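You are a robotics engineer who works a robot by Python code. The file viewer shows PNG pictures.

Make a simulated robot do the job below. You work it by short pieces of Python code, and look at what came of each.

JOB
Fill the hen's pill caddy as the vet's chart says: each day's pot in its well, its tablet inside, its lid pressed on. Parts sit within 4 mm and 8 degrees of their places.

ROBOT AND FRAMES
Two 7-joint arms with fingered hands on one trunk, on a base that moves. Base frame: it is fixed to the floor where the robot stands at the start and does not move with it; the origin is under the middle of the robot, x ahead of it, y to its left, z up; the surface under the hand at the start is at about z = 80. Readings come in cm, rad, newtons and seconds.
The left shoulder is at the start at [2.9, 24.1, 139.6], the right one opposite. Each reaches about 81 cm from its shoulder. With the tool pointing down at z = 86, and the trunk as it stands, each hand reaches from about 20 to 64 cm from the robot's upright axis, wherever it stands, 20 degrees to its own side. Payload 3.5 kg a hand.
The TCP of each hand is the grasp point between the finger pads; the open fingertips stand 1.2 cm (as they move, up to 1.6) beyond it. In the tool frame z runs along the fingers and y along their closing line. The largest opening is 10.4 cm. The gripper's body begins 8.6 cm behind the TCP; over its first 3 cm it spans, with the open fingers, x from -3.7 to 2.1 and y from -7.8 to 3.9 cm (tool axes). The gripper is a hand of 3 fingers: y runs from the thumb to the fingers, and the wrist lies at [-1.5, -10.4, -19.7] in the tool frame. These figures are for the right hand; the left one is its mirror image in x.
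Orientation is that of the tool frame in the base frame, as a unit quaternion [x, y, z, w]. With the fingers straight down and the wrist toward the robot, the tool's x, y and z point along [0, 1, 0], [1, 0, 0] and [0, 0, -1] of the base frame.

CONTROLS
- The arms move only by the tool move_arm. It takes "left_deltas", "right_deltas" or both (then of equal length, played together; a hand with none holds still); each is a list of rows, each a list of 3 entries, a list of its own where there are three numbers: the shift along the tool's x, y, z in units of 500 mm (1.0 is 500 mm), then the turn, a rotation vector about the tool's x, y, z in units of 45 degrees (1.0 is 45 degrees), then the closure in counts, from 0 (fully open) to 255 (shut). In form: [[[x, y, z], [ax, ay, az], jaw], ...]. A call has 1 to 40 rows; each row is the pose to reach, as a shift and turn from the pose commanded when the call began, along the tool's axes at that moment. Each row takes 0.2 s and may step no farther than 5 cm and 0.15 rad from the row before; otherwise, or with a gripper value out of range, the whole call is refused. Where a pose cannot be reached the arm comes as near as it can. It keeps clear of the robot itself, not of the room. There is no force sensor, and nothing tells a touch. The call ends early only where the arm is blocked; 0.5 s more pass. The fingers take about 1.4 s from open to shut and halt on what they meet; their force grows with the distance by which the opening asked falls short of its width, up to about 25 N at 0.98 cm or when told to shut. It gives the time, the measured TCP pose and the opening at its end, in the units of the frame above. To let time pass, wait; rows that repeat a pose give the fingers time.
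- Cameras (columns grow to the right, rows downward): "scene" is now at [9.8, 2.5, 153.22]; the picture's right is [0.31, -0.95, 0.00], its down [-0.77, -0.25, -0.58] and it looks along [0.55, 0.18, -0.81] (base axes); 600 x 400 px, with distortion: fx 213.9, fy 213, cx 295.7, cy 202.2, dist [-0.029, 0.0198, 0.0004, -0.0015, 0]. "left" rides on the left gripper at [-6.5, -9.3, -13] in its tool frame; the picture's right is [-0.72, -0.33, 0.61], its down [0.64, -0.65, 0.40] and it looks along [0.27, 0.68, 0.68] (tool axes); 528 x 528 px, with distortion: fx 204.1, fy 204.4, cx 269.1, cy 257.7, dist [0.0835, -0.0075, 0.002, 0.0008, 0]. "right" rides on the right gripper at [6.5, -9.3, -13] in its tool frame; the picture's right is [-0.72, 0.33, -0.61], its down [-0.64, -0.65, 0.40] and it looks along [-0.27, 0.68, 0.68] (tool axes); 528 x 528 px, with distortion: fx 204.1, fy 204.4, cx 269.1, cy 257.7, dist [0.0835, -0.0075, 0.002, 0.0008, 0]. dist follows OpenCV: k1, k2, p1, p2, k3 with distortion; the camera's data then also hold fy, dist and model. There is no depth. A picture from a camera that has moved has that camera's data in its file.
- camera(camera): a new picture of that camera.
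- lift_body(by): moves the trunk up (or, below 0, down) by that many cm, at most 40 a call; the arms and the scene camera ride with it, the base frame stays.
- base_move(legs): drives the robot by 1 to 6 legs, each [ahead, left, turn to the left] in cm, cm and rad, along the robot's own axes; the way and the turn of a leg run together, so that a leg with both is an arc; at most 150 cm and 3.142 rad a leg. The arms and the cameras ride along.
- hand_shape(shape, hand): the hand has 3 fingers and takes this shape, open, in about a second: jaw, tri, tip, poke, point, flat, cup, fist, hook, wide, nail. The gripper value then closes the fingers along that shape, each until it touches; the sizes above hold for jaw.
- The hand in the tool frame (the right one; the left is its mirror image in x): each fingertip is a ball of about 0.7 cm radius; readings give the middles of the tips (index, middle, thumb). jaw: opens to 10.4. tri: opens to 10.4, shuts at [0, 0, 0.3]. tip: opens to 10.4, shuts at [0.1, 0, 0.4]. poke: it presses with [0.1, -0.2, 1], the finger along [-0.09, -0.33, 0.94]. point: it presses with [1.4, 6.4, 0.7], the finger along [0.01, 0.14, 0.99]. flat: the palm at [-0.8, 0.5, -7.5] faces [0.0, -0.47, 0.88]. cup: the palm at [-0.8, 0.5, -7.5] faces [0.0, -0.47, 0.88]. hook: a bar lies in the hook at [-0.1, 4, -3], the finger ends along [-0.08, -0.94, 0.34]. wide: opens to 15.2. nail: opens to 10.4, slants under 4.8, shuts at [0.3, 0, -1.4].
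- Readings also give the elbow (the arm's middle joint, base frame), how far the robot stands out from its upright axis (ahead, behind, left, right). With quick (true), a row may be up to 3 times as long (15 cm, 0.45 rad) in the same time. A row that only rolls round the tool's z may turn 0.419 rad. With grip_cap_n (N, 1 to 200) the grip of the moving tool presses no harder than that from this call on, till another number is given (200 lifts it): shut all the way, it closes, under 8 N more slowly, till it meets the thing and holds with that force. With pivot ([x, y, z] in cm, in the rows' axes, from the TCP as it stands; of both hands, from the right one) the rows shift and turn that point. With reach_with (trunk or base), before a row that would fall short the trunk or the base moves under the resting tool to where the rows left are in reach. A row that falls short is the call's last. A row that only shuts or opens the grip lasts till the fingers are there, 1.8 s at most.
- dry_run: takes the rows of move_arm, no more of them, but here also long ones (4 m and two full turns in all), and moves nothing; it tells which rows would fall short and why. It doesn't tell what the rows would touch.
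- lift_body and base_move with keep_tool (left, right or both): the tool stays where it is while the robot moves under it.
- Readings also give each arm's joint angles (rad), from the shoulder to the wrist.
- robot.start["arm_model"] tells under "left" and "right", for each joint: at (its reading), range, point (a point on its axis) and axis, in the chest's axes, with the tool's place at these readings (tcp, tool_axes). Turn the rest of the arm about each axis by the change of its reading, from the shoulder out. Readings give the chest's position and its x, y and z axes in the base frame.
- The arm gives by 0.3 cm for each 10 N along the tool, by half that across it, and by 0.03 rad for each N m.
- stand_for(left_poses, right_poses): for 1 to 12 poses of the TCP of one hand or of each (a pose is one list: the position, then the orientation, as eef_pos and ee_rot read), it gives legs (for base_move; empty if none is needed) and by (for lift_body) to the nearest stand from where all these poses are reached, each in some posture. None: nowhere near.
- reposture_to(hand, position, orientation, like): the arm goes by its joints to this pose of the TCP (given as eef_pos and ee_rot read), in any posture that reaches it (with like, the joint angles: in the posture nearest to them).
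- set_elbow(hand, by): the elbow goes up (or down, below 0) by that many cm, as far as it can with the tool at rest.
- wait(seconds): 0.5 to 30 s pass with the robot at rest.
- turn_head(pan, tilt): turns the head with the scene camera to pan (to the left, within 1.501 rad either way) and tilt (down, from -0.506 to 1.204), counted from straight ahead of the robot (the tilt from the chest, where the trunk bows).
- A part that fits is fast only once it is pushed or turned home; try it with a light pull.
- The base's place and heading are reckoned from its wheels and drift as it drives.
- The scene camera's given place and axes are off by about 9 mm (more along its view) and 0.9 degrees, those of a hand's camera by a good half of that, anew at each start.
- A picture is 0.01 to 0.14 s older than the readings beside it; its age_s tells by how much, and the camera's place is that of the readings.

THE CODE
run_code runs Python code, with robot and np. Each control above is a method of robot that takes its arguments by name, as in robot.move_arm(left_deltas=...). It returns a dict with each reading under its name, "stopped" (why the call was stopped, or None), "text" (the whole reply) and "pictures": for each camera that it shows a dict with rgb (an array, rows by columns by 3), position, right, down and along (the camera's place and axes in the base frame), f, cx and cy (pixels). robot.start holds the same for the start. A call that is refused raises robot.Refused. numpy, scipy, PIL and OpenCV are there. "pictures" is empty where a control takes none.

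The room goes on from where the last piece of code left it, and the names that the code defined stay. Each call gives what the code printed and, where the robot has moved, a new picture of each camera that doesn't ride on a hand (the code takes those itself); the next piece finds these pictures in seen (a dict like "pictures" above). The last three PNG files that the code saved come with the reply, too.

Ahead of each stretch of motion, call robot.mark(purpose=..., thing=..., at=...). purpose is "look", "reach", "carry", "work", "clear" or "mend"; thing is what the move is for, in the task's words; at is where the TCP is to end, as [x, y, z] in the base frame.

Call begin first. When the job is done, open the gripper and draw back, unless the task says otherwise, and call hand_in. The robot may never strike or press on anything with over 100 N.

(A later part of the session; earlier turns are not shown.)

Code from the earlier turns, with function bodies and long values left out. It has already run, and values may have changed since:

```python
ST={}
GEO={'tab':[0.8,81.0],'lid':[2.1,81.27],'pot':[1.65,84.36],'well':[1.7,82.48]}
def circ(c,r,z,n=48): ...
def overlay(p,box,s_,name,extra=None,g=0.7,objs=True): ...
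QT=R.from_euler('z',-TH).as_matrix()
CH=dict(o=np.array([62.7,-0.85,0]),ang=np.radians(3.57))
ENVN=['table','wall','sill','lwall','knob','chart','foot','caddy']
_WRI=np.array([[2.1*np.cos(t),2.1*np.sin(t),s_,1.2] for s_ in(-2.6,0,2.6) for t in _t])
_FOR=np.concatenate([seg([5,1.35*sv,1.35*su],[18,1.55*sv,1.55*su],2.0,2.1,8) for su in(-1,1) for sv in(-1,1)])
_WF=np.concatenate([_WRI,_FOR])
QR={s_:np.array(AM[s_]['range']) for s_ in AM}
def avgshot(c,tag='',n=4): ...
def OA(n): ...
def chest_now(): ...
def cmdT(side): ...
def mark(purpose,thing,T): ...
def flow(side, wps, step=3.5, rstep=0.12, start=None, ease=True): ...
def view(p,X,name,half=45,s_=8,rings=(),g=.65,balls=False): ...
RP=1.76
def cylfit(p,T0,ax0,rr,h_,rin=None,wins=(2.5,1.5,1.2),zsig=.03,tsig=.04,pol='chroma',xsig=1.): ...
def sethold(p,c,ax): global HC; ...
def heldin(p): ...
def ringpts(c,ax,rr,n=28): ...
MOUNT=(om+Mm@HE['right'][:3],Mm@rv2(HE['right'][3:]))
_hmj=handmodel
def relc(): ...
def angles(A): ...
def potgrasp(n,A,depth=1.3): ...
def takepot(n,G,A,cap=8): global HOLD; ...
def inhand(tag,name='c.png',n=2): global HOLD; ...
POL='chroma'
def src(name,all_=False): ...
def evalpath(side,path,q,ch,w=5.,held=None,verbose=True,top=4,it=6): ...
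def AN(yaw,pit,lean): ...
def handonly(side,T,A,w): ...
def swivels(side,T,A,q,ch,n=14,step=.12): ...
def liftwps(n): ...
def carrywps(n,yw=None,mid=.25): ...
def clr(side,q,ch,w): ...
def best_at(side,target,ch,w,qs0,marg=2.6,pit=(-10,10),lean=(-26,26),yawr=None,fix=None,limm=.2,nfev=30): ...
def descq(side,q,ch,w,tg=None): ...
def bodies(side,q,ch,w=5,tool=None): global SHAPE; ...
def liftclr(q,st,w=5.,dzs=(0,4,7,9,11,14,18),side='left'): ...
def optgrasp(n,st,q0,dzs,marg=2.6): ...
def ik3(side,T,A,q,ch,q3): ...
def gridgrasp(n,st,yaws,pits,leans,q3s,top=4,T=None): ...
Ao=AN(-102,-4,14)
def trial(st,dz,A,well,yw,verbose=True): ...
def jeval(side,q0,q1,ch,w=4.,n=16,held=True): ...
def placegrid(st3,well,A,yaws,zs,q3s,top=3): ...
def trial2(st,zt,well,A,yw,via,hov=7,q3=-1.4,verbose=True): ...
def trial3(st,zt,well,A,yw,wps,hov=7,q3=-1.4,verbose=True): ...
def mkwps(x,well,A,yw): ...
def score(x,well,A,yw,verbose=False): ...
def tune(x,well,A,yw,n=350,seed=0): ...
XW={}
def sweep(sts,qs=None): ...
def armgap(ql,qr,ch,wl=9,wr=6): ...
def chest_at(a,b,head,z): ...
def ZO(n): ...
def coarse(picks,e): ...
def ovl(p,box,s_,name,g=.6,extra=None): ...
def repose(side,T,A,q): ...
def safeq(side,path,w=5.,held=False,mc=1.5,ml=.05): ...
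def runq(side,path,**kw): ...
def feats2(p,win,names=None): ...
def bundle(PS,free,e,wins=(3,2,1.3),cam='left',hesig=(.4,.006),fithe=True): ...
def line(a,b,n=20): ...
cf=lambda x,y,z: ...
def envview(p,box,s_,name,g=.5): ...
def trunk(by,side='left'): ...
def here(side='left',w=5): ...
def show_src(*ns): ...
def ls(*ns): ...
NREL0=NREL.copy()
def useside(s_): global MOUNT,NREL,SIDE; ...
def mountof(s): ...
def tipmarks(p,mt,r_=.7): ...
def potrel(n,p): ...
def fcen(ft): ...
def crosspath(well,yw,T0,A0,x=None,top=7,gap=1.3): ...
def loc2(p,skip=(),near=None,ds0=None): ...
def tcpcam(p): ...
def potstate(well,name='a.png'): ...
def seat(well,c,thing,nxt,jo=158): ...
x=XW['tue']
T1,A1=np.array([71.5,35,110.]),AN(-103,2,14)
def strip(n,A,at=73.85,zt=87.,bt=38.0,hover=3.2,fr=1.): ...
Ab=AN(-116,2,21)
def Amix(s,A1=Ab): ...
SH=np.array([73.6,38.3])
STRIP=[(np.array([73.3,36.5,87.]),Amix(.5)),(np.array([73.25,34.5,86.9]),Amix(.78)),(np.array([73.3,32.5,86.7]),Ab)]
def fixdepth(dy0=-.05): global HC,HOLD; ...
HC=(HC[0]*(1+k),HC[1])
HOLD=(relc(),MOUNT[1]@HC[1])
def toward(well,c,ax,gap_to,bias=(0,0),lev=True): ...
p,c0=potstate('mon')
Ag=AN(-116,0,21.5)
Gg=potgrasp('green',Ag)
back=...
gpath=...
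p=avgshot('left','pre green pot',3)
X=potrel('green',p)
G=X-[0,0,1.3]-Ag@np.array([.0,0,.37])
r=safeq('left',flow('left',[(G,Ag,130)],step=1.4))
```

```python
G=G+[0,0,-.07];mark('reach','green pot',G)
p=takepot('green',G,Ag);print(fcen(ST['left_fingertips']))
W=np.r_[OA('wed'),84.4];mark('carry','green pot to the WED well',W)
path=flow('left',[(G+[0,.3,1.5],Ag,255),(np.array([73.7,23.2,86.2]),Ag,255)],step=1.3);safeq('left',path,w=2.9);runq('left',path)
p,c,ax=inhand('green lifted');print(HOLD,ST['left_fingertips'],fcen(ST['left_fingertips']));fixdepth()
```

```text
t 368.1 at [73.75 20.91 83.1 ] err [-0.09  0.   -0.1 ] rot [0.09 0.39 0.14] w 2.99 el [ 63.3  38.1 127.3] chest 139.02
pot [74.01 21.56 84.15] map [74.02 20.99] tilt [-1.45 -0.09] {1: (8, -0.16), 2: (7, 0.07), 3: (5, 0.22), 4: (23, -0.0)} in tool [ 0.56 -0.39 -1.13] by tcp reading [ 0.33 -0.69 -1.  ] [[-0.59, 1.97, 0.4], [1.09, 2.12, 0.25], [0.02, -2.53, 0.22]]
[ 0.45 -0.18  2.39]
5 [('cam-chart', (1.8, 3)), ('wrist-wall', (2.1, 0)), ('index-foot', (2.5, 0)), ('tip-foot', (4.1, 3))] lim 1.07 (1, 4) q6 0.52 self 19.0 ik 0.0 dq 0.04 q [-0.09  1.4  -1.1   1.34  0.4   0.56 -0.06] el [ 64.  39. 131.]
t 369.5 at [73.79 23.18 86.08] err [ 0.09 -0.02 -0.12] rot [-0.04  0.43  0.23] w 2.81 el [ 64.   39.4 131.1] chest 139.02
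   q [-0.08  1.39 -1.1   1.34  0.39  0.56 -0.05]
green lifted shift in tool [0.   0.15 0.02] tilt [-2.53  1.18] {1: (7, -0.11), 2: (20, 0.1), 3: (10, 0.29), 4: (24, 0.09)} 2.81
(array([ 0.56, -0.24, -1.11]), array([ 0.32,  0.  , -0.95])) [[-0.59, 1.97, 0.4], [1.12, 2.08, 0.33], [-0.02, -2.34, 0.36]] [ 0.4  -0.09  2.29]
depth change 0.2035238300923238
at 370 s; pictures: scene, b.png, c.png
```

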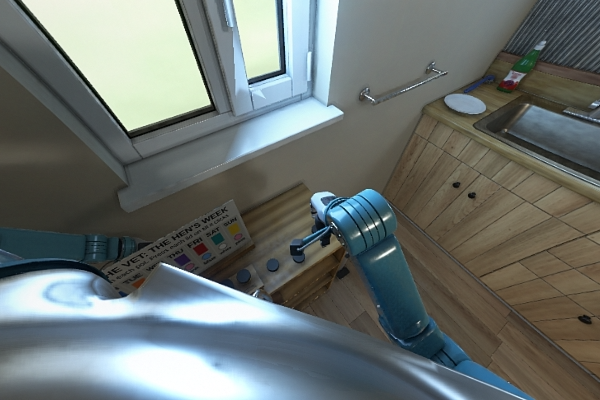

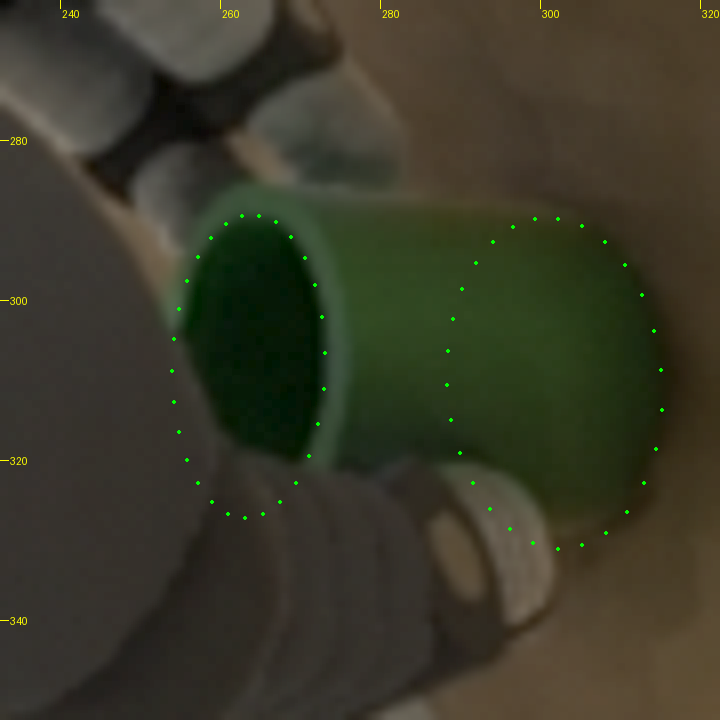

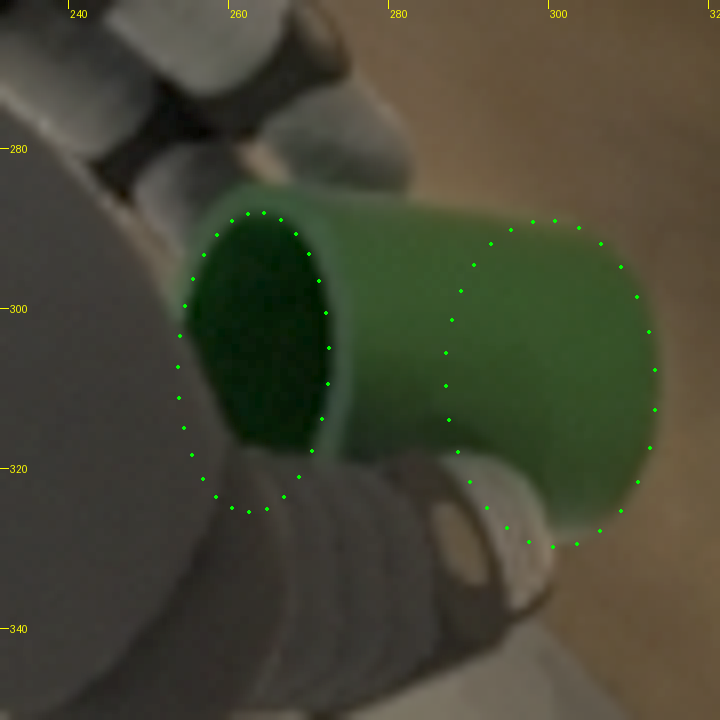

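```python
k=.38/16.9;HC=(HC[0]*(1+k),HC[1]);HOLD=(relc(),MOUNT[1]@HC[1]);print(HOLD)
path=flow('left',[(np.array([73.5,27,86.3]),AN(-116,1,21.3),255),(np.array([73.3,32.3,86.3]),Ab,255),(STRIP[1][0]*[1,1,0]+[0,0,86.3],STRIP[1][1],255),(STRIP[0][0]*[1,1,0]+[0,0,86.4],STRIP[0][1],255),(np.r_[SH+[.1,0],86.5],Ao,255)],step=2.5,rstep=.07);safeq('left',path,w=2.9,mc=1.7,held=True);runq('left',path);here(w=2.9)
trunk(17);here(w=2.9)
p=avgshot('left','green up',3);c0,ax0=heldin(p);overlay(p,(240,270,330,345),9,'a.png',extra=np.concatenate([ringpts(c0,ax0,RP),ringpts(c0,ax0,1.43),ringpts(c0-4*ax0,ax0,RP)])@QT,objs=False,g=.55);print(ST['left_gripper_width'],ST['left_fingertips'])
q0=np.array(ST['left_joint angles']);ch=chest_now();q1,e=ik3('left',T1,A1,q0,ch,-1.55);print(jeval('left',q0,q1,ch,w=2.9)[0])
for yw in(-40,-35,-25,-15):
    for xn in('tue','wed'):
        path,Aw,W=crosspath('wed',yw,T1,A1,x=XW[xn]);print(yw,xn,end=' ');r=evalpath('left',path+[(W+[0,0,-1.1],Aw,158)],q1,ch,w=2.9,held=True)
```

```text
(array([ 0.72, -0.04, -0.83]), array([ 0.32,  0.  , -0.95]))
9 [('cam-chart', (1.8, 0)), ('wrist-wall', (2.3, 0)), ('cam-lwall', (3.2, 6)), ('wrist-chart', (3.3, 5))] lim 0.82 (1, 7) q6 0.61 self 19.4 ik 0.0 dq 0.09 q [-0.33  1.43 -1.17  1.1   0.66  0.82 -0.01] el [ 63.  41. 132.]
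t 371.8 at [73.64 38.22 86.51] err [-0.06 -0.08  0.01] rot [ 0.16  0.3  -0.05] w 2.81 el [ 62.8  40.8 131.8] chest 139.02
   q [-0.34  1.42 -1.16  1.09  0.64  0.82 -0.  ]
[('wrist-wall', 3.0), ('cam-chart', 3.3), ('wrist-lwall', 3.4), ('cam-lwall', 3.5), ('wrist-chart', 3.6), ('flange-wall', 3.7)]
trunk 2.6 s moved [ 0.12  0.23 16.93] rot [ 0.06 -0.03  0.47] at [ 73.75  38.45 103.44] q [-0.48  1.41 -0.97  1.09  0.56  0.78  0.06] el [ 61.8  42.1 149. ] chest [ 19.56   9.34 156.  ]
[('wrist-wall', 3.0), ('wrist-lwall', 3.2), ('cam-lwall', 3.3), ('flange-wall', 3.6), ('forearm-lwall', 4.1), ('tip-wall', 4.6)]
2.81 [[-0.59, 1.97, 0.4], [1.12, 2.08, 0.33], [-0.02, -2.34, 0.36]]
[('wrist-wall', 2.9), ('wrist-lwall', 3.3), ('load', 3.4)]
-40 tue 19 [('load', (2.8, 3)), ('tip-sill', (4.2, 2)), ('middle-sill', (4.3, 1)), ('tip-chart', (4.4, 3))] lim 0.51 (5, 15) q6 0.84 self 12.6 ik 0.0 dq 0.21 q [-0.17  0.64 -1.51  0.99  2.28  1.03 -0.77] el [ 50.  35. 130.]
-40 wed 22 [('load', (2.7, 5)), ('tip-chart', (3.9, 5)), ('tip-sill', (4.4, 2)), ('tip-foot', (4.6, 21))] lim 0.57 (5, 18) q6 0.67 self 12.5 ik 0.0 dq 0.21 q [-0.25  0.63 -1.35  0.99  2.19  0.98 -0.81] el [ 48.  36. 131.]
-35 tue 20 [('load', (2.8, 3)), ('tip-sill', (4.1, 2)), ('middle-sill', (4.4, 1)), ('tip-chart', (4.5, 3))] lim 0.45 (5, 16) q6 0.84 self 12.5 ik 0.0 dq 0.2 q [-0.17  0.63 -1.48  1.01  2.35  1.05 -0.77] el [ 49.  35. 130.]
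-35 wed 22 [('load', (2.8, 5)), ('tip-chart', (3.9, 5)), ('tip-sill', (4.5, 2)), ('tip-foot', (4.5, 21))] lim 0.5 (5, 18) q6 0.67 self 12.4 ik 0.0 dq 0.21 q [-0.24  0.62 -1.33  1.01  2.27  1.   -0.82] el [ 48.  36. 130.]
-25 tue 22 [('load', (2.9, 3)), ('tip-sill', (4.0, 2)), ('middle-sill', (4.4, 1)), ('tip-chart', (4.4, 4))] lim 0.32 (5, 18) q6 0.84 self 12.3 ik 0.0 dq 0.2 q [-0.17  0.62 -1.43  1.04  2.48  1.08 -0.77] el [ 49.  35. 130.]
-25 wed 24 [('load', (2.7, 5)), ('tip-chart', (3.9, 5)), ('tip-sill', (4.4, 2)), ('tip-foot', (4.4, 23))] lim 0.37 (5, 20) q6 0.67 self 12.2 ik 0.0 dq 0.2 q [-0.23  0.61 -1.3   1.04  2.41  1.04 -0.82] el [ 48.  36. 130.]
-15 tue 23 [('load', (2.8, 3)), ('tip-sill', (4.1, 2)), ('index-foot', (4.2, 22)), ('middle-sill', (4.4, 1))] lim 0.2 (5, 19) q6 0.84 self 12.2 ik 0.0 dq 0.2 q [-0.16  0.61 -1.38  1.06  2.62  1.11 -0.77] el [ 49.  34. 130.]
-15 wed 25 [('load', (2.8, 5)), ('tip-chart', (3.9, 5)), ('index-foot', (4.2, 24)), ('tip-sill', (4.5, 2))] lim 0.24 (5, 21) q6 0.67 self 12.0 ik 0.0 dq 0.2 q [-0.22  0.59 -1.26  1.06  2.55  1.08 -0.82] el [ 48.  35. 130.]
at 374 s; pictures: scene, a.png
```

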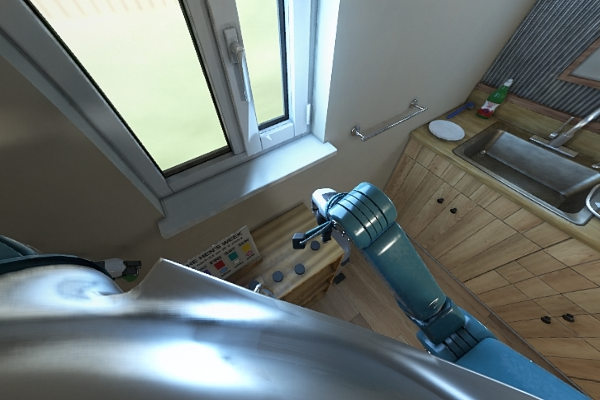

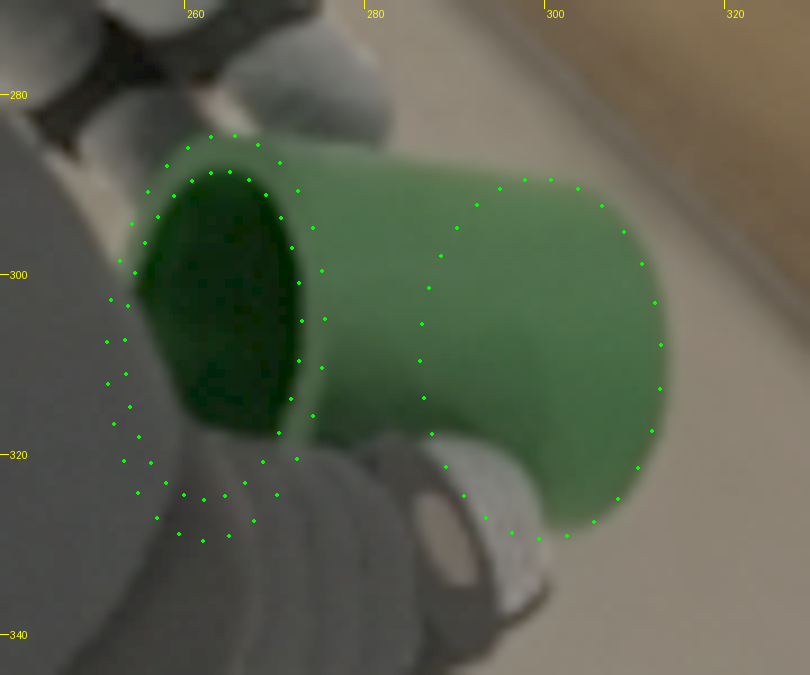

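```python
repose('left',T1,A1,q1)
path,Aw,W=crosspath('wed',-27,T1,A1,x=XW['tue'],gap=1.0);path=[(a+np.array([0,-.15,-.12])*min(1,i/10),b,c_) for i,(a,b,c_) in enumerate(path)]
safeq('left',path,w=2.9,held=True,mc=2.4,ml=.12);runq('left',path);here(w=2.9)
p=avgshot('left','over wed',4);loc2(p,near=OA('wed'));c0,ax0=heldin(p)
c,ax,info=cylfit(p,c0,ax0,RP,4.0,GEO['pot'][0],pol=POL,wins=(3,2,1.2),tsig=.04,zsig=.01);print('moved',c-c0,'tilt',np.degrees(ax[:2]),info,'foot',(c-4*ax)-np.r_[OA('wed'),82.45],'by hold',(c0-4*ax0)-np.r_[OA('wed'),82.45],tcpcam(p)-cmdT('left')[0]);overlay(p,(0,0,528,528),2,'b.png')
overlay(p,(240,270,330,345),9,'a.png',extra=np.concatenate([ringpts(c,ax,RP),ringpts(c,ax,1.43),ringpts(c-4*ax,ax,RP),circ(OA('wed'),*GEO['well'],n=28)])@QT,objs=False,g=.55)
```

```text
t 375.9 at [ 71.44  35.12 110.08] err [-0.06  0.12  0.08] rot [ 0.12 -0.13 -0.37] q [-0.08, 1.642, -1.497, 1.419, 0.815, 0.86, -0.14] el [ 63.7  40.8 155.7] chest 156.48
20 [('load', (2.7, 3)), ('tip-sill', (4.2, 2)), ('middle-sill', (4.3, 1)), ('tip-chart', (4.4, 3))] lim 0.38 (5, 17) q6 0.84 self 13.1 ik 0.0 dq 0.21 q [-0.21  0.67 -1.37  1.15  2.44  1.1  -0.84] el [ 50.  37. 132.]
t 380.3 at [53.26 30.37 86.33] err [ 0.01 -0.16  0.02] rot [-0.35 -0.07 -0.19] w 2.86 el [ 50.6  36.4 131.3] chest 156.16
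   q [-0.2   0.69 -1.4   1.18  2.46  1.12 -0.83]
[('tip-caddy', 2.8), ('index-caddy', 3.9), ('thumb-caddy', 4.2), ('middle-caddy', 4.4), ('tip-foot', 5.2), ('middle-chart', 5.5)]
loc [ 0.16  0.24  0.2   0.1  -0.07 -0.06] ['l_sat 0.44', 'l_fri 0.17', 'l_thu 0.11', 'p_tue 0.20', 'p_mon 0.20']
moved [-0.01 -0.06  0.  ] tilt [ 0.46 -1.71] {1: (4, -0.58), 2: (19, -0.04), 3: (10, 0.15), 4: (17, -0.01)} foot [-0.05  0.14  1.05] by hold [0.   0.08 1.05] [-0.    0.23  0.17]
at 380 s; pictures: scene, b.png, a.png
```

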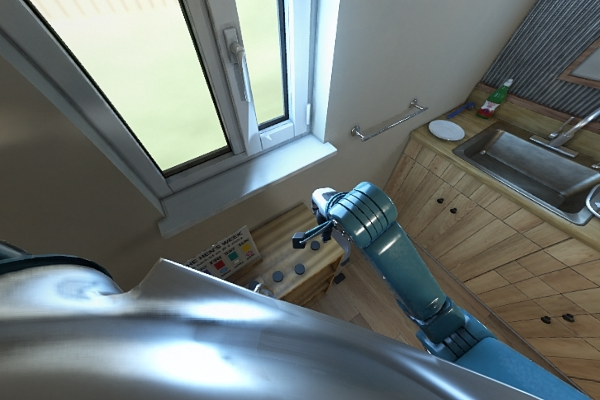

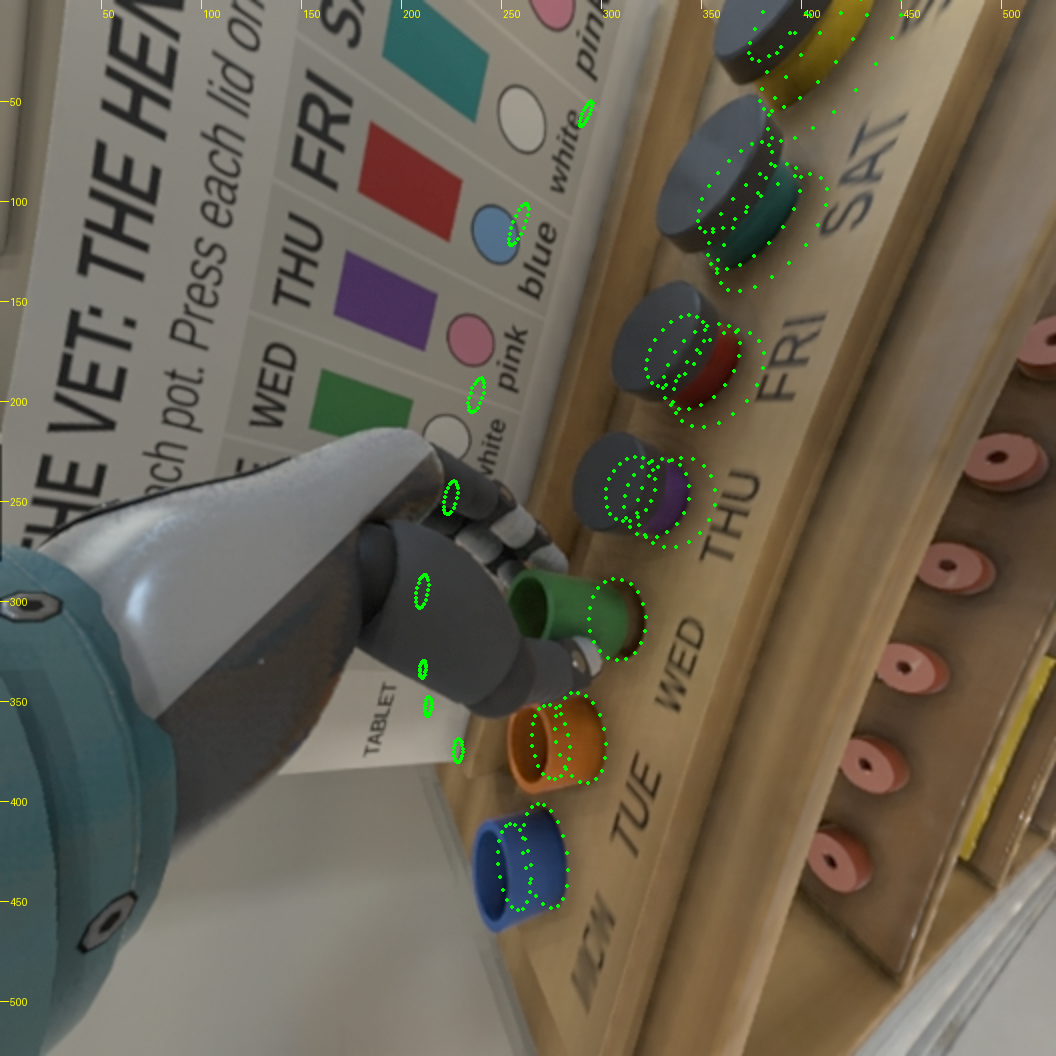

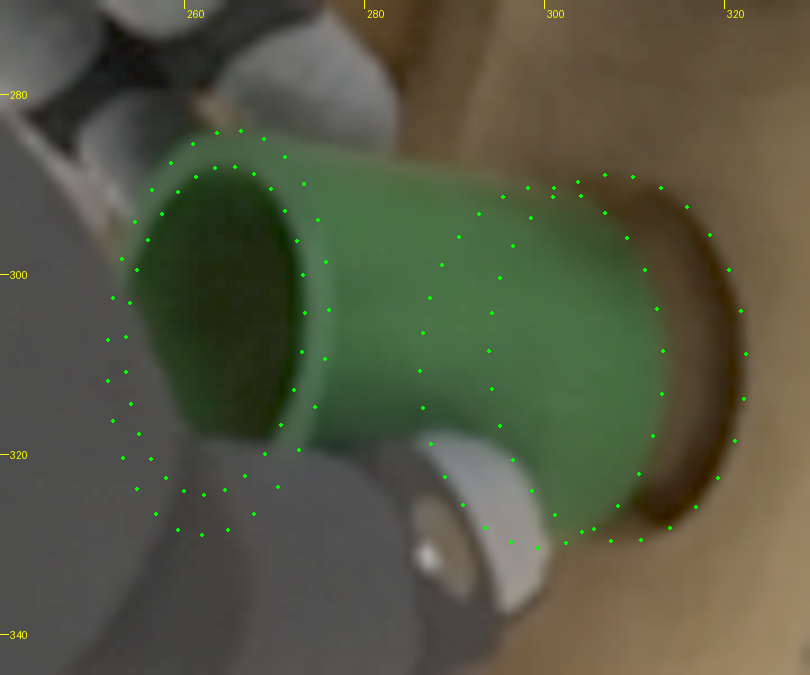

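```python
sethold(p,c,ax)
Tn,An,_=toward('wed',c,ax,0.,bias=np.array([-.06,-.04]));T,A=cmdT('left');print(Tn-T,angles(An))
runq('left',[(Tn+[0,0,.55],An,255),(Tn+[0,0,.2],An,255),(Tn+[0,0,.03],An,255),(Tn+[0,0,-.15],An,255),(Tn+[0,0,-.4],An,255)])
p,c0=potstate('wed')
```

```text
[-0.04 -0.09 -1.03] [-26.98   1.38  17.23]
t 381.6 at [53.19 30.53 84.92] err [-0.03  0.09  0.04] rot [ 0.09  0.11 -0.24] w 2.92 el [ 49.3  35.7 130.5] chest 156.16
   q [-0.19  0.63 -1.4   1.06  2.4   1.07 -0.76]
loc [ 0.19  0.18  0.29  0.11 -0.12  0.03] ['l_sat 0.34', 'l_fri 0.17', 'l_thu 0.21']
top by hold [53.39 31.02 86.02] foot off [-0.02 -0.04] gap -0.43 tcp by cam - cmd [0.04 0.22 0.13] [[-0.6, 1.88, 0.41], [1.11, 2.09, 0.37], [-0.01, -2.4, 0.34]]
at 382 s; pictures: scene, a.png
```

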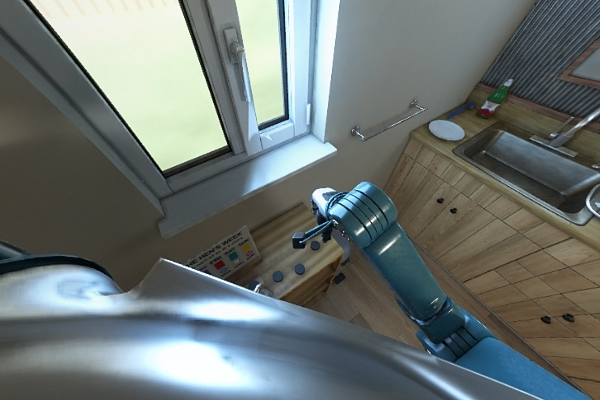

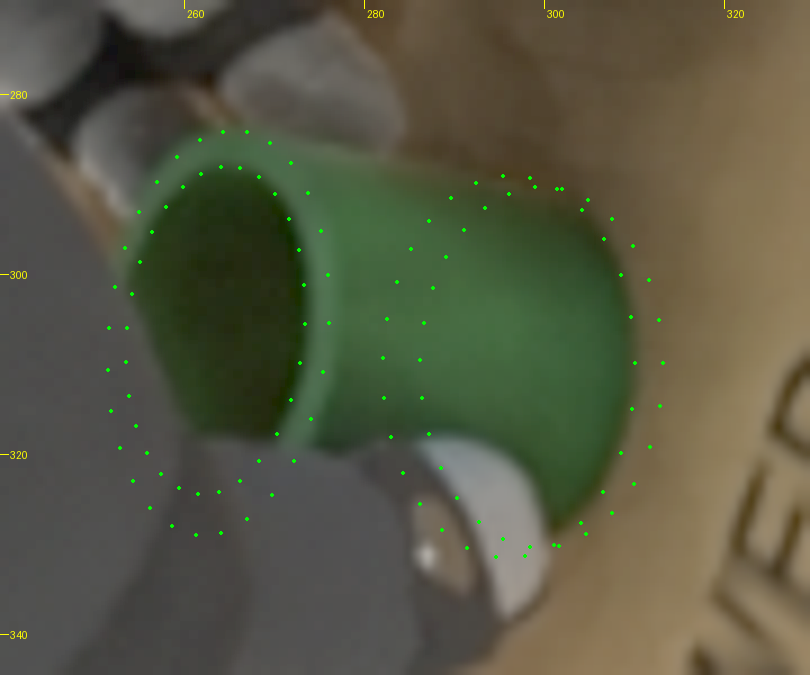

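```python
p=seat('wed',c0,'green pot',np.array([0,-.5,7.]))
```

```text
t 382.3 at [53.1  30.44 84.28] err [-0.12 -0.03  0.15] rot [-0.01  0.06 -0.25] w 2.92 el [ 48.9  35.  130. ] chest 156.16
t 384.5 at [53.13 30.04 91.14] err [-0.09  0.07  0.01] rot [ 0.17  0.16 -0.13] w 4.75 el [ 53.1  39.  134.5] chest 156.15
   q [-0.24  0.84 -1.4   1.48  2.47  1.24 -0.89]
loc [ 0.13  0.27  0.05 -0.01 -0.07  0.07] ['l_sun 0.74', 'l_sat 0.38', 'l_fri 0.21', 'p_tue 0.14', 'p_mon 0.26']
placed (array([53.37, 31.11, 85.33]), 48, 0.09) (array([53.34, 31.1 , 85.36]), 48, 0.09) well [53.4  31.08]
at 385 s; pictures: scene, b.png
```

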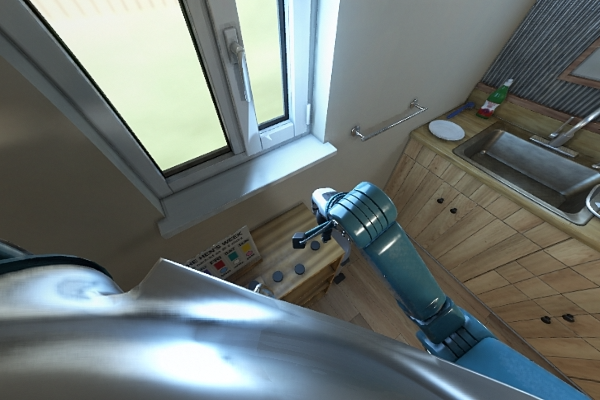

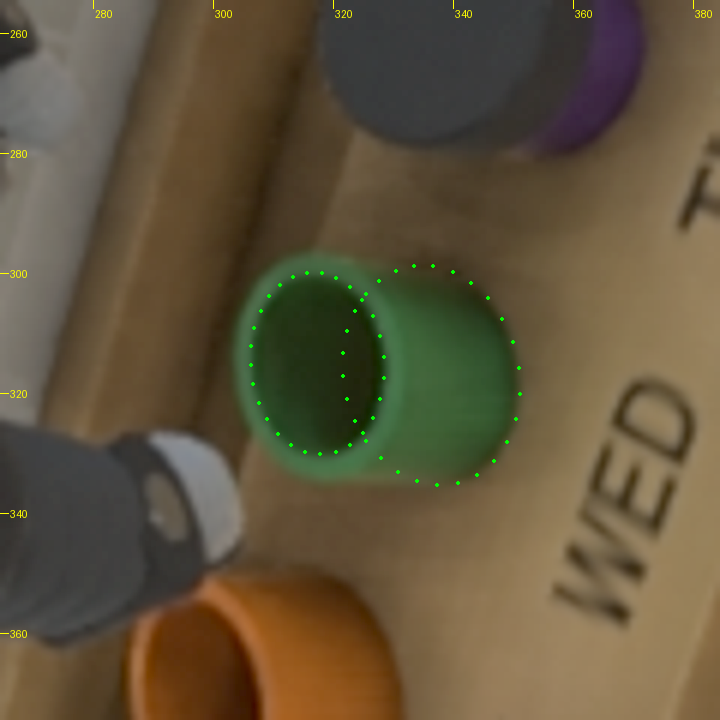

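```python
ls('envd','search','best_at','clr','descq','showsol','gridgrasp','ik','fkw','selfd','leg','basenow','sweep','armgap')
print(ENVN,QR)
print([ (i,s) for i,s in src('bodies')][-2][1])
```

```text
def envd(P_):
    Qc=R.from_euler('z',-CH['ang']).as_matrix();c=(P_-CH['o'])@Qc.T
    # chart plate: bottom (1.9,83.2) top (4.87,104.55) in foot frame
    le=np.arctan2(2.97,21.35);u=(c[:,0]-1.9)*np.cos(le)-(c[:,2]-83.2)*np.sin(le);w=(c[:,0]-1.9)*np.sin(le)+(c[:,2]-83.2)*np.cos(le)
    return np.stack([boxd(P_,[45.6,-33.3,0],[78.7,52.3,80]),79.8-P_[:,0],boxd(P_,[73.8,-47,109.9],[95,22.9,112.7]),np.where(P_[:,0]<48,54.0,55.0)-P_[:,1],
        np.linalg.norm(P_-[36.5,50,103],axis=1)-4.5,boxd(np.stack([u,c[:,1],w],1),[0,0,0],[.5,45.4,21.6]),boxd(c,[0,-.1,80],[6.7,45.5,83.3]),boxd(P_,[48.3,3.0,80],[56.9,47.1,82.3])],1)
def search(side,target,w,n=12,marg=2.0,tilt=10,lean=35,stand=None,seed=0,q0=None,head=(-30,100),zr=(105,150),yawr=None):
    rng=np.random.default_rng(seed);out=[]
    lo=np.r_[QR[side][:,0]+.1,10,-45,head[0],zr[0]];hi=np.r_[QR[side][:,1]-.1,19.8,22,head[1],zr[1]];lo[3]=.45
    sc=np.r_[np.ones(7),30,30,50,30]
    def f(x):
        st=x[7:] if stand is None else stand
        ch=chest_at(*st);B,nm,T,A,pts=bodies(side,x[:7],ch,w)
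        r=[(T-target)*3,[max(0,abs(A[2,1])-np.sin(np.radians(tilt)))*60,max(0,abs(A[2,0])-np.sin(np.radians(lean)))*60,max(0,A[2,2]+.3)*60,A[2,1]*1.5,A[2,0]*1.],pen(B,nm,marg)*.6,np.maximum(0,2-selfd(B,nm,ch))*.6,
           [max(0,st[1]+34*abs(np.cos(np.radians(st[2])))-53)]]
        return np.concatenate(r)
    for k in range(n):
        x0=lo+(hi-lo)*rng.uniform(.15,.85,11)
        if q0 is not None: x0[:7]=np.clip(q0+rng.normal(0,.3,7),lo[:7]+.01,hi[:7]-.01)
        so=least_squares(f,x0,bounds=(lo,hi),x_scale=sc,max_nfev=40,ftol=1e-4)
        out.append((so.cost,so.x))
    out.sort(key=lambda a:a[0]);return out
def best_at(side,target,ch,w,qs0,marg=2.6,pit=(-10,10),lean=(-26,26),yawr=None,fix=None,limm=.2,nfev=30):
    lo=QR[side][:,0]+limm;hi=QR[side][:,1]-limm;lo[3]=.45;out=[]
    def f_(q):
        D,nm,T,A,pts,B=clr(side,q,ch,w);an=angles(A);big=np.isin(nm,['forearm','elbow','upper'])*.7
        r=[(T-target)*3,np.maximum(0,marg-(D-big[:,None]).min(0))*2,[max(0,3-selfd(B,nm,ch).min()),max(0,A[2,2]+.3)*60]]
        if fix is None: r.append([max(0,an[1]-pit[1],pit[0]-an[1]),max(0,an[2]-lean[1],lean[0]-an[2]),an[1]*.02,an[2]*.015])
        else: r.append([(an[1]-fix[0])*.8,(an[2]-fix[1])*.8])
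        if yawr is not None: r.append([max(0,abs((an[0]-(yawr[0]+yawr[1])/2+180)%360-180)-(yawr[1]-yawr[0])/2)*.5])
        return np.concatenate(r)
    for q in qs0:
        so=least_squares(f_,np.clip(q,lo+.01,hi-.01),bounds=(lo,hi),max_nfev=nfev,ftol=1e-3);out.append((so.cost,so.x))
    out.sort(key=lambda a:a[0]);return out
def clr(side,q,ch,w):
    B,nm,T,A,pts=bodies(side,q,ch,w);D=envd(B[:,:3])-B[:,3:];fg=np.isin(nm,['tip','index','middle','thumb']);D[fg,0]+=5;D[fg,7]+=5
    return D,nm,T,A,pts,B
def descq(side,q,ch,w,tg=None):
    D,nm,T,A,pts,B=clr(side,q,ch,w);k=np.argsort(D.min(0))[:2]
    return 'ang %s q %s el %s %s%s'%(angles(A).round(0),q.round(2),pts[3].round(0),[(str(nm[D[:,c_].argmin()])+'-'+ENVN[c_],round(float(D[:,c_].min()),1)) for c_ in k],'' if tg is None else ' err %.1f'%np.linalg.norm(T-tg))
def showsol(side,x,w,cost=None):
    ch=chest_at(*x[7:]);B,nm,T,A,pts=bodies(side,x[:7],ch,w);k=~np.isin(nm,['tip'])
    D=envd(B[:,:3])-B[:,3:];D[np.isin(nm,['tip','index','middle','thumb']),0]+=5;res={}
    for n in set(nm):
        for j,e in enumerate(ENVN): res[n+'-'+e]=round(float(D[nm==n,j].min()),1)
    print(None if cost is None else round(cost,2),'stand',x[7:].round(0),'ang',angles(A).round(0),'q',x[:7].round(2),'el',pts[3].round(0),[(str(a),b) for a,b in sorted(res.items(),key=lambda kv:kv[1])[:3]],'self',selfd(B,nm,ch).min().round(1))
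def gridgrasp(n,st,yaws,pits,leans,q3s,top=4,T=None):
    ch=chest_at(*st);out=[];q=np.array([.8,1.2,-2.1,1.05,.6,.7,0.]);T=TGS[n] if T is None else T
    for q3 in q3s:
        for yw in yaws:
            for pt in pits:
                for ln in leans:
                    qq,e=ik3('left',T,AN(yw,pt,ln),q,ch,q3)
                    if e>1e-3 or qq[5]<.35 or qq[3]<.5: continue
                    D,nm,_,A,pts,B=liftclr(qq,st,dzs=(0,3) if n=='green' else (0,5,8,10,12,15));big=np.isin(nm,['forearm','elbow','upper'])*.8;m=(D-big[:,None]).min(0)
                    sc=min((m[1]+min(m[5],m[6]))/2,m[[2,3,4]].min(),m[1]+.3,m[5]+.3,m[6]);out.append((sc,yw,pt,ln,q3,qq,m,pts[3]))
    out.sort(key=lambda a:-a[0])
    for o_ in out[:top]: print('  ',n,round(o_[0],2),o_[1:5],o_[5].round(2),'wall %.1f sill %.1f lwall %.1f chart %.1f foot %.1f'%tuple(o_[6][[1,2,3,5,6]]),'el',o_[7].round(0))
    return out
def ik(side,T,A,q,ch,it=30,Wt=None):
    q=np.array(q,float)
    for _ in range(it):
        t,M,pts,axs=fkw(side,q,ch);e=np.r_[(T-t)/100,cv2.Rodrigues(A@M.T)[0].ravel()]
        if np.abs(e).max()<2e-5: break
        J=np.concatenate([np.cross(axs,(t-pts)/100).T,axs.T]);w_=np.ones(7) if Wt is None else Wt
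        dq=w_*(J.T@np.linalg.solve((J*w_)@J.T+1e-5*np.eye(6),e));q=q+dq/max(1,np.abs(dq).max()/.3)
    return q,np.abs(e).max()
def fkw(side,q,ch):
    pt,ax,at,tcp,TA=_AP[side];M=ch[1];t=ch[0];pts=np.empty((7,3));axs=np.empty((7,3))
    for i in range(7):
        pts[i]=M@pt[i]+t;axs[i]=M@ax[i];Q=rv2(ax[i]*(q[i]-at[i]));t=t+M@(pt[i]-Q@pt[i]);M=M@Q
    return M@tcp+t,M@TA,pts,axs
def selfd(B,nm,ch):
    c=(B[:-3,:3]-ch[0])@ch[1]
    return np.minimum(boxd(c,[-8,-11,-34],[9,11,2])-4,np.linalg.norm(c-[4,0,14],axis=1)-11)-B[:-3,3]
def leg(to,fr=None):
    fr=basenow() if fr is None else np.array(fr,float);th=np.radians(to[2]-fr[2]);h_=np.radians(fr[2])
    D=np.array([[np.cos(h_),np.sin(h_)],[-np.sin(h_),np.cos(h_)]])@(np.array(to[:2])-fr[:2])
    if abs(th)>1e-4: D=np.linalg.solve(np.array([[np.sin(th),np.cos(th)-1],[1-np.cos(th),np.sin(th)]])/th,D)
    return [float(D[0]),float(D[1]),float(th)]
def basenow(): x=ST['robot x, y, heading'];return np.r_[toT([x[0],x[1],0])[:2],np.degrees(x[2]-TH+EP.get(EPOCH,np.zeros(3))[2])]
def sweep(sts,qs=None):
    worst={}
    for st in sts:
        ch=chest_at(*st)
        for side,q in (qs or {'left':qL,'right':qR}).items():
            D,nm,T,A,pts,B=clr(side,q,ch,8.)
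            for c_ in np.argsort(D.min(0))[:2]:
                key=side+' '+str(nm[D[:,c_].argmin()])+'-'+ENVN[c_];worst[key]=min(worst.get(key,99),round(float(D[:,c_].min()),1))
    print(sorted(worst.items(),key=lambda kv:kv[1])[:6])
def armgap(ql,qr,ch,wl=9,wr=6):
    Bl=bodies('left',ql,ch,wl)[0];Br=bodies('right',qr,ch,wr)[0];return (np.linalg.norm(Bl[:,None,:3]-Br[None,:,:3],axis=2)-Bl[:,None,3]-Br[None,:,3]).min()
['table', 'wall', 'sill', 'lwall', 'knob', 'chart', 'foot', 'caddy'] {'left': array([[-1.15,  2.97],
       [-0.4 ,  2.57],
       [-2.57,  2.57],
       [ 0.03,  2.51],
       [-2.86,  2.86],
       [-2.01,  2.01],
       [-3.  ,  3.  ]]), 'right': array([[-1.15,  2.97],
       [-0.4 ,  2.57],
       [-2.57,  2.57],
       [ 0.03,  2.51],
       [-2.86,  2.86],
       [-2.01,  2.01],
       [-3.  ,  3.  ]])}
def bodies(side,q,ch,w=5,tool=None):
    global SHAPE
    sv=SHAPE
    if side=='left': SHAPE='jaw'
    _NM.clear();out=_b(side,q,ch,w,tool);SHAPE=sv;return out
at 385 s; pictures: none, as the robot has not moved
```

```python
for i,s in src('bodies'):
    if len(s)>600: last=s
print(last)
for n in('handmodel','hand_model','handm','_hm'):
    if n in globals(): ls(n)
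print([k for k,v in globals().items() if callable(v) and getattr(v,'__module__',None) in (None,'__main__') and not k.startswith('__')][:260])
print(CH)
```

```text
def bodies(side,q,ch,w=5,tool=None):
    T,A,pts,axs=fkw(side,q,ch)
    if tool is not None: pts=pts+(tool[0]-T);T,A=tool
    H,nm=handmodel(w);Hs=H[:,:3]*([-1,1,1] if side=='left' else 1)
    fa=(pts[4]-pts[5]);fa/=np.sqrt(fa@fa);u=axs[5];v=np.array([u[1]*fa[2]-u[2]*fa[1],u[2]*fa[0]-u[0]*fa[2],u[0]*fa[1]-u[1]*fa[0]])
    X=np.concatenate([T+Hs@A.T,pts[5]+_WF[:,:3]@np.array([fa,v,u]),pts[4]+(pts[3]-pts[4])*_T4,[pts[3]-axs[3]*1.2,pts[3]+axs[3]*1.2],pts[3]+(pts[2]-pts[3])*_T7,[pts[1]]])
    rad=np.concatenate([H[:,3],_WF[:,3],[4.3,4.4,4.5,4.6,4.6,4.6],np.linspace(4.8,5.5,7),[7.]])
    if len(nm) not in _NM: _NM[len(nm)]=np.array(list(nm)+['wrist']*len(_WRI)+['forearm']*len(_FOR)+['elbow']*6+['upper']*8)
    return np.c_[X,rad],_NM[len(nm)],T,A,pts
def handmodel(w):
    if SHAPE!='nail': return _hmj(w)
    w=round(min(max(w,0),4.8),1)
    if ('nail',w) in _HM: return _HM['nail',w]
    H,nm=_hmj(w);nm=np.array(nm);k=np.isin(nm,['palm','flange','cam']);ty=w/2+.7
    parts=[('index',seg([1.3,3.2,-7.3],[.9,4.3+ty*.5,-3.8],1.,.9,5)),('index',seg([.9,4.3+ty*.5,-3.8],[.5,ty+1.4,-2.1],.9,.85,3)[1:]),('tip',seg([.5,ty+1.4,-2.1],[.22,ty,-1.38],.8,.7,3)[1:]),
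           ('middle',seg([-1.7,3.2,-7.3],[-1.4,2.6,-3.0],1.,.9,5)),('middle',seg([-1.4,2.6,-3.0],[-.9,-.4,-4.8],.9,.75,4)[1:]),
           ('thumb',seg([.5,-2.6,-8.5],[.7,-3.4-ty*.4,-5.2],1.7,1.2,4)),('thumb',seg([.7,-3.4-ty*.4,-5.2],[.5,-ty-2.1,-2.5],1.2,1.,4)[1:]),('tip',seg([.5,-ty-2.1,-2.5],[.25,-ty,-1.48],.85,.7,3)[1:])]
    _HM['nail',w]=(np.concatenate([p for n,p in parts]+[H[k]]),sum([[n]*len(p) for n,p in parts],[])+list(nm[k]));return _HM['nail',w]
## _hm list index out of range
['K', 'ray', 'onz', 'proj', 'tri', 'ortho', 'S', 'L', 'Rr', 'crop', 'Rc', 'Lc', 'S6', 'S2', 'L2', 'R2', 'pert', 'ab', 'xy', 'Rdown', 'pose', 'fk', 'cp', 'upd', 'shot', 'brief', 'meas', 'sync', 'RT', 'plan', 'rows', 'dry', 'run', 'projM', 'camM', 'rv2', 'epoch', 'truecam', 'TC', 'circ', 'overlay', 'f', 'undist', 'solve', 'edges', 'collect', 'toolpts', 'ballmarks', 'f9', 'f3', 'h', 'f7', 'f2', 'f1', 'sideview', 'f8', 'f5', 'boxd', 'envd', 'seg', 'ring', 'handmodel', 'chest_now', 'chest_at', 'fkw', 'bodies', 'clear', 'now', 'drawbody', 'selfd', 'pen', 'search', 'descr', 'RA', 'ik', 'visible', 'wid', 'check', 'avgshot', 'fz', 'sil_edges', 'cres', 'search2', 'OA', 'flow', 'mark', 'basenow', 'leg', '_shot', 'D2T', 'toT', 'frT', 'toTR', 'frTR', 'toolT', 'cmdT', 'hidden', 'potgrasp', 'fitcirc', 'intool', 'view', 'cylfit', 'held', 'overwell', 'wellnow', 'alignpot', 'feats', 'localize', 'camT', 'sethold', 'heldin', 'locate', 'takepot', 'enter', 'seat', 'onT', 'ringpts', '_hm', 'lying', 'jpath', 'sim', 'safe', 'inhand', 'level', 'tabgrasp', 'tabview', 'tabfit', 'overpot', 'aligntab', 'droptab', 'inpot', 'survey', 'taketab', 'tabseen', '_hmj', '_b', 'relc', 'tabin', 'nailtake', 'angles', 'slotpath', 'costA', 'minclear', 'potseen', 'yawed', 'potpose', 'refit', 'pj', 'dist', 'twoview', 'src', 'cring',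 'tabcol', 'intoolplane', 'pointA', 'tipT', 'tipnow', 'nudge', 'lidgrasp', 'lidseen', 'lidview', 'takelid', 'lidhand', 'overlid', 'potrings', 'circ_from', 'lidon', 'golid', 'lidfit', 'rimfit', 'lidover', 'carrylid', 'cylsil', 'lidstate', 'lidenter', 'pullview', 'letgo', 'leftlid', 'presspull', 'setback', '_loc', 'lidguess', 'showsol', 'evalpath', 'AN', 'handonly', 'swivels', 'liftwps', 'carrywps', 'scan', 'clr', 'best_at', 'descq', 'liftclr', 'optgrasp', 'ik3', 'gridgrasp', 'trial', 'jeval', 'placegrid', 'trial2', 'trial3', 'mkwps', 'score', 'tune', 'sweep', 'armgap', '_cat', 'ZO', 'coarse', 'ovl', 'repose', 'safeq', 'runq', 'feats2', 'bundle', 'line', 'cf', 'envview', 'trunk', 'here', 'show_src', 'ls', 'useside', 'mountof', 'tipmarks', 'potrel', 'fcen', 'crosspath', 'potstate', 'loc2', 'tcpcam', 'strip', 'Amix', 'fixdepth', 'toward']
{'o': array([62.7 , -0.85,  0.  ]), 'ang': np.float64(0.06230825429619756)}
at 385 s; pictures: none, as the robot has not moved
```

```python
ls('handonly','_hmj');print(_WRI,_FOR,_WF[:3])
H,nm=_hmj(3.);nm=np.array(nm);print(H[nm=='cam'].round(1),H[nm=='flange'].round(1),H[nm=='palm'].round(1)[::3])
```

```text
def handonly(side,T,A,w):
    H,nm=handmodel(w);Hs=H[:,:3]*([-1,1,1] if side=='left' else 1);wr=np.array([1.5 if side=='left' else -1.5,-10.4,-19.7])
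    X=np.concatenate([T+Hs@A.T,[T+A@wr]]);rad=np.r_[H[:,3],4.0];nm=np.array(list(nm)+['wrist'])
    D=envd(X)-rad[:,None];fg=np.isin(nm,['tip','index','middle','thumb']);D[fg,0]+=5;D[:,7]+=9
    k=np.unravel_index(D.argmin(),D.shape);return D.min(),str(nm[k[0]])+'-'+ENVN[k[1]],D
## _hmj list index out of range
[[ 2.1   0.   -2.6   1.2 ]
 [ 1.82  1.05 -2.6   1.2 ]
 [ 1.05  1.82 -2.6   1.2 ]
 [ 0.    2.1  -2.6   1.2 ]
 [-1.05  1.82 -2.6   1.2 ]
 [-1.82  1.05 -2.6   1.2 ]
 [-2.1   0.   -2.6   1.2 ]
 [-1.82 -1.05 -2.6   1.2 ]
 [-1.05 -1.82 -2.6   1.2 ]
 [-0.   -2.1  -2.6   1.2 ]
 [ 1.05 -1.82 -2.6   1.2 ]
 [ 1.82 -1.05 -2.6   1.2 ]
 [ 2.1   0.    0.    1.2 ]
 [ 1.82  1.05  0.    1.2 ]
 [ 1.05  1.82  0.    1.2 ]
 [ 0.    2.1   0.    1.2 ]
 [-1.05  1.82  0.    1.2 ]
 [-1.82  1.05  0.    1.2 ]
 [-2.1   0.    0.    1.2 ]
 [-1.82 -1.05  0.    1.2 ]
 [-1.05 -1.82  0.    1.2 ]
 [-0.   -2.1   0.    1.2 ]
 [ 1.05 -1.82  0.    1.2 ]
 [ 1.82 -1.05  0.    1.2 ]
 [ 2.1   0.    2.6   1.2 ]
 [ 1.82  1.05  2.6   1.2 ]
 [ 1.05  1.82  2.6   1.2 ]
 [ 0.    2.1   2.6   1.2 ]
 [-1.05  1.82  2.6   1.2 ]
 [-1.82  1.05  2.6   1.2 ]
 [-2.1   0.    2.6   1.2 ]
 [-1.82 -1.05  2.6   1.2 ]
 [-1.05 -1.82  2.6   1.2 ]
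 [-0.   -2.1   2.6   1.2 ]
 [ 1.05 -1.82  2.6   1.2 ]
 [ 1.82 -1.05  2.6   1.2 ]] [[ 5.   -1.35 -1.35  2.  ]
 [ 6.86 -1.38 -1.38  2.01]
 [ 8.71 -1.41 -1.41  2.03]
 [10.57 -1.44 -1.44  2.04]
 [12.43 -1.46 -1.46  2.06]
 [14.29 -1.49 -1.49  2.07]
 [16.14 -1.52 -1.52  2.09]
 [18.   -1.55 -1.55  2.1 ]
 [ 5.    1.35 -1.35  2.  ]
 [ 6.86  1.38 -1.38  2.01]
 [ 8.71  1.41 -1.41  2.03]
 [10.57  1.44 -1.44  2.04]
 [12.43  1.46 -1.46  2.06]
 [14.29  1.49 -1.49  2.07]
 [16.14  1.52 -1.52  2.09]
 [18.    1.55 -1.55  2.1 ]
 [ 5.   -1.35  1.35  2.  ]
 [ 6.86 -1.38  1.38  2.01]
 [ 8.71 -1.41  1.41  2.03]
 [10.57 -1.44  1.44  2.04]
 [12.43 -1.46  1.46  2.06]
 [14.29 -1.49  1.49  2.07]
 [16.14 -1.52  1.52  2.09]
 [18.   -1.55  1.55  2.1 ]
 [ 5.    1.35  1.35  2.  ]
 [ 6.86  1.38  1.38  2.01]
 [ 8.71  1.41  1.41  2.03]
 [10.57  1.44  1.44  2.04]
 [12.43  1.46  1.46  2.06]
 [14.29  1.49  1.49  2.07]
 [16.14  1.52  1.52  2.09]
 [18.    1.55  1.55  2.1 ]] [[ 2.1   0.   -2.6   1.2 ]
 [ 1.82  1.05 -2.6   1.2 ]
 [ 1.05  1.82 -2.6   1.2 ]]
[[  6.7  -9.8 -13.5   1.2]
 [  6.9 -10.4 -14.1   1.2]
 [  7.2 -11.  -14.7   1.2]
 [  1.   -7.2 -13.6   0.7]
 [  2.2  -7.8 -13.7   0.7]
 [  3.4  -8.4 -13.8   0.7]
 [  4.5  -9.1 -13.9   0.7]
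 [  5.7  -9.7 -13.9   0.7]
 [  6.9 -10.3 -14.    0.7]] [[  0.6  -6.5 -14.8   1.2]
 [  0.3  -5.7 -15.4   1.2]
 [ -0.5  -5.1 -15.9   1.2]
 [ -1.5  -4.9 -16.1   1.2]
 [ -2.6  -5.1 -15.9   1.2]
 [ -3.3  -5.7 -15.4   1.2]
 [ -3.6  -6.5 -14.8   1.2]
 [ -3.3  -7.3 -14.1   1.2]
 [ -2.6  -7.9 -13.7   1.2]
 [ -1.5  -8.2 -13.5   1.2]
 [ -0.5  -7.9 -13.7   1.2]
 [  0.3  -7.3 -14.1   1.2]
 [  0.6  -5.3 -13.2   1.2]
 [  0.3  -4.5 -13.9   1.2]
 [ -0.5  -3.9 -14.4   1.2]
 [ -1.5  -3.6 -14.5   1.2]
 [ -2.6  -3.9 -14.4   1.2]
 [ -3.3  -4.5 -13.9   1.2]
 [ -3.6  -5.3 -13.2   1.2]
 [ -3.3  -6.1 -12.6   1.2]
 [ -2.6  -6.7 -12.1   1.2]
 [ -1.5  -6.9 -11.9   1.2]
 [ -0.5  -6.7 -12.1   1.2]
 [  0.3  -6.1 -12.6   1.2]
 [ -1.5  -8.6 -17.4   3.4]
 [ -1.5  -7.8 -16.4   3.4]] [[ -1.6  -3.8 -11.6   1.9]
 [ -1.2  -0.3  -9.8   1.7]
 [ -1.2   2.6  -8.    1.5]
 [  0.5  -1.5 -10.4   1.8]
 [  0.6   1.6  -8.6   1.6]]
at 385 s; pictures: none, as the robot has not moved
```

```python
SHAPE='nail'
def tabT(n,A,side): return np.r_[OA(n),GEO['tab'][1]]-A@(NREL0*([1,1,1] if side=='right' else [-1,1,1]))
TN=['w3','pinkM','w2'];MAPS={}
yaws=np.arange(-180,180,5.)
for side in('left','right'):
  for n in TN:
    rows_=[]
    for yw in yaws:
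        for pit in(-8,-4,0,4,8):
            for ln in np.arange(-40,41,5.):
                A=AN(yw,pit,ln);d,why,_=handonly(side,tabT(n,A,side),A,2.9);rows_.append((yw,pit,ln,d))
    MAPS[side,n]=np.array(rows_)
for (side,n),m in MAPS.items():
    print(side,n)
    for lim,pl in((10,4),(20,4),(30,8),(40,8)):
        s=''
        for yw in yaws:
            k=(m[:,0]==yw)&(np.abs(m[:,2])<=lim)&(np.abs(m[:,1])<=pl);b=m[k][m[k,3].argmax()]
            if b[3]>1.4: s+=' %d:%.1f(%d,%d)'%(yw,b[3],b[1],b[2])
        print('  ',lim,s)
SHAPE='jaw'
```

```text
left w3
   10 
   20 
   30 
   40 
left pinkM
   10 
   20 
   30  55:1.6(8,25)
   40  55:1.6(8,25)
left w2
   10 
   20 
   30 
   40 
right w3
   10  150:1.4(-4,-5) 155:1.4(-4,-5)
   20  150:1.4(-4,-5) 155:1.4(-4,-5)
   30  150:1.5(-8,0) 155:1.6(-8,0) 160:1.8(-8,0) 165:1.9(-8,0) 170:1.7(-8,0) 175:1.6(-8,0)
   40  150:1.5(-8,0) 155:1.6(-8,0) 160:1.8(-8,0) 165:1.9(-8,0) 170:1.7(-8,0) 175:1.6(-8,0)
right pinkM
   10 
   20 
   30  125:1.7(8,-30) 130:1.9(0,-30) 135:2.2(-8,-30) 140:1.6(-8,-30)
   40  125:1.7(8,-30) 130:2.1(4,-35) 135:2.4(-4,-35) 140:2.4(-8,-35) 145:1.8(-8,-40)
right w2
   10 
   20  100:1.4(0,-20)
   30  95:1.6(8,-20) 100:1.7(8,-25) 105:1.9(8,-30) 110:1.6(-8,-30)
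   40  95:1.6(8,-20) 100:1.7(8,-25) 105:1.9(8,-30) 110:1.6(-8,-35)
at 385 s; pictures: none, as the robot has not moved
```

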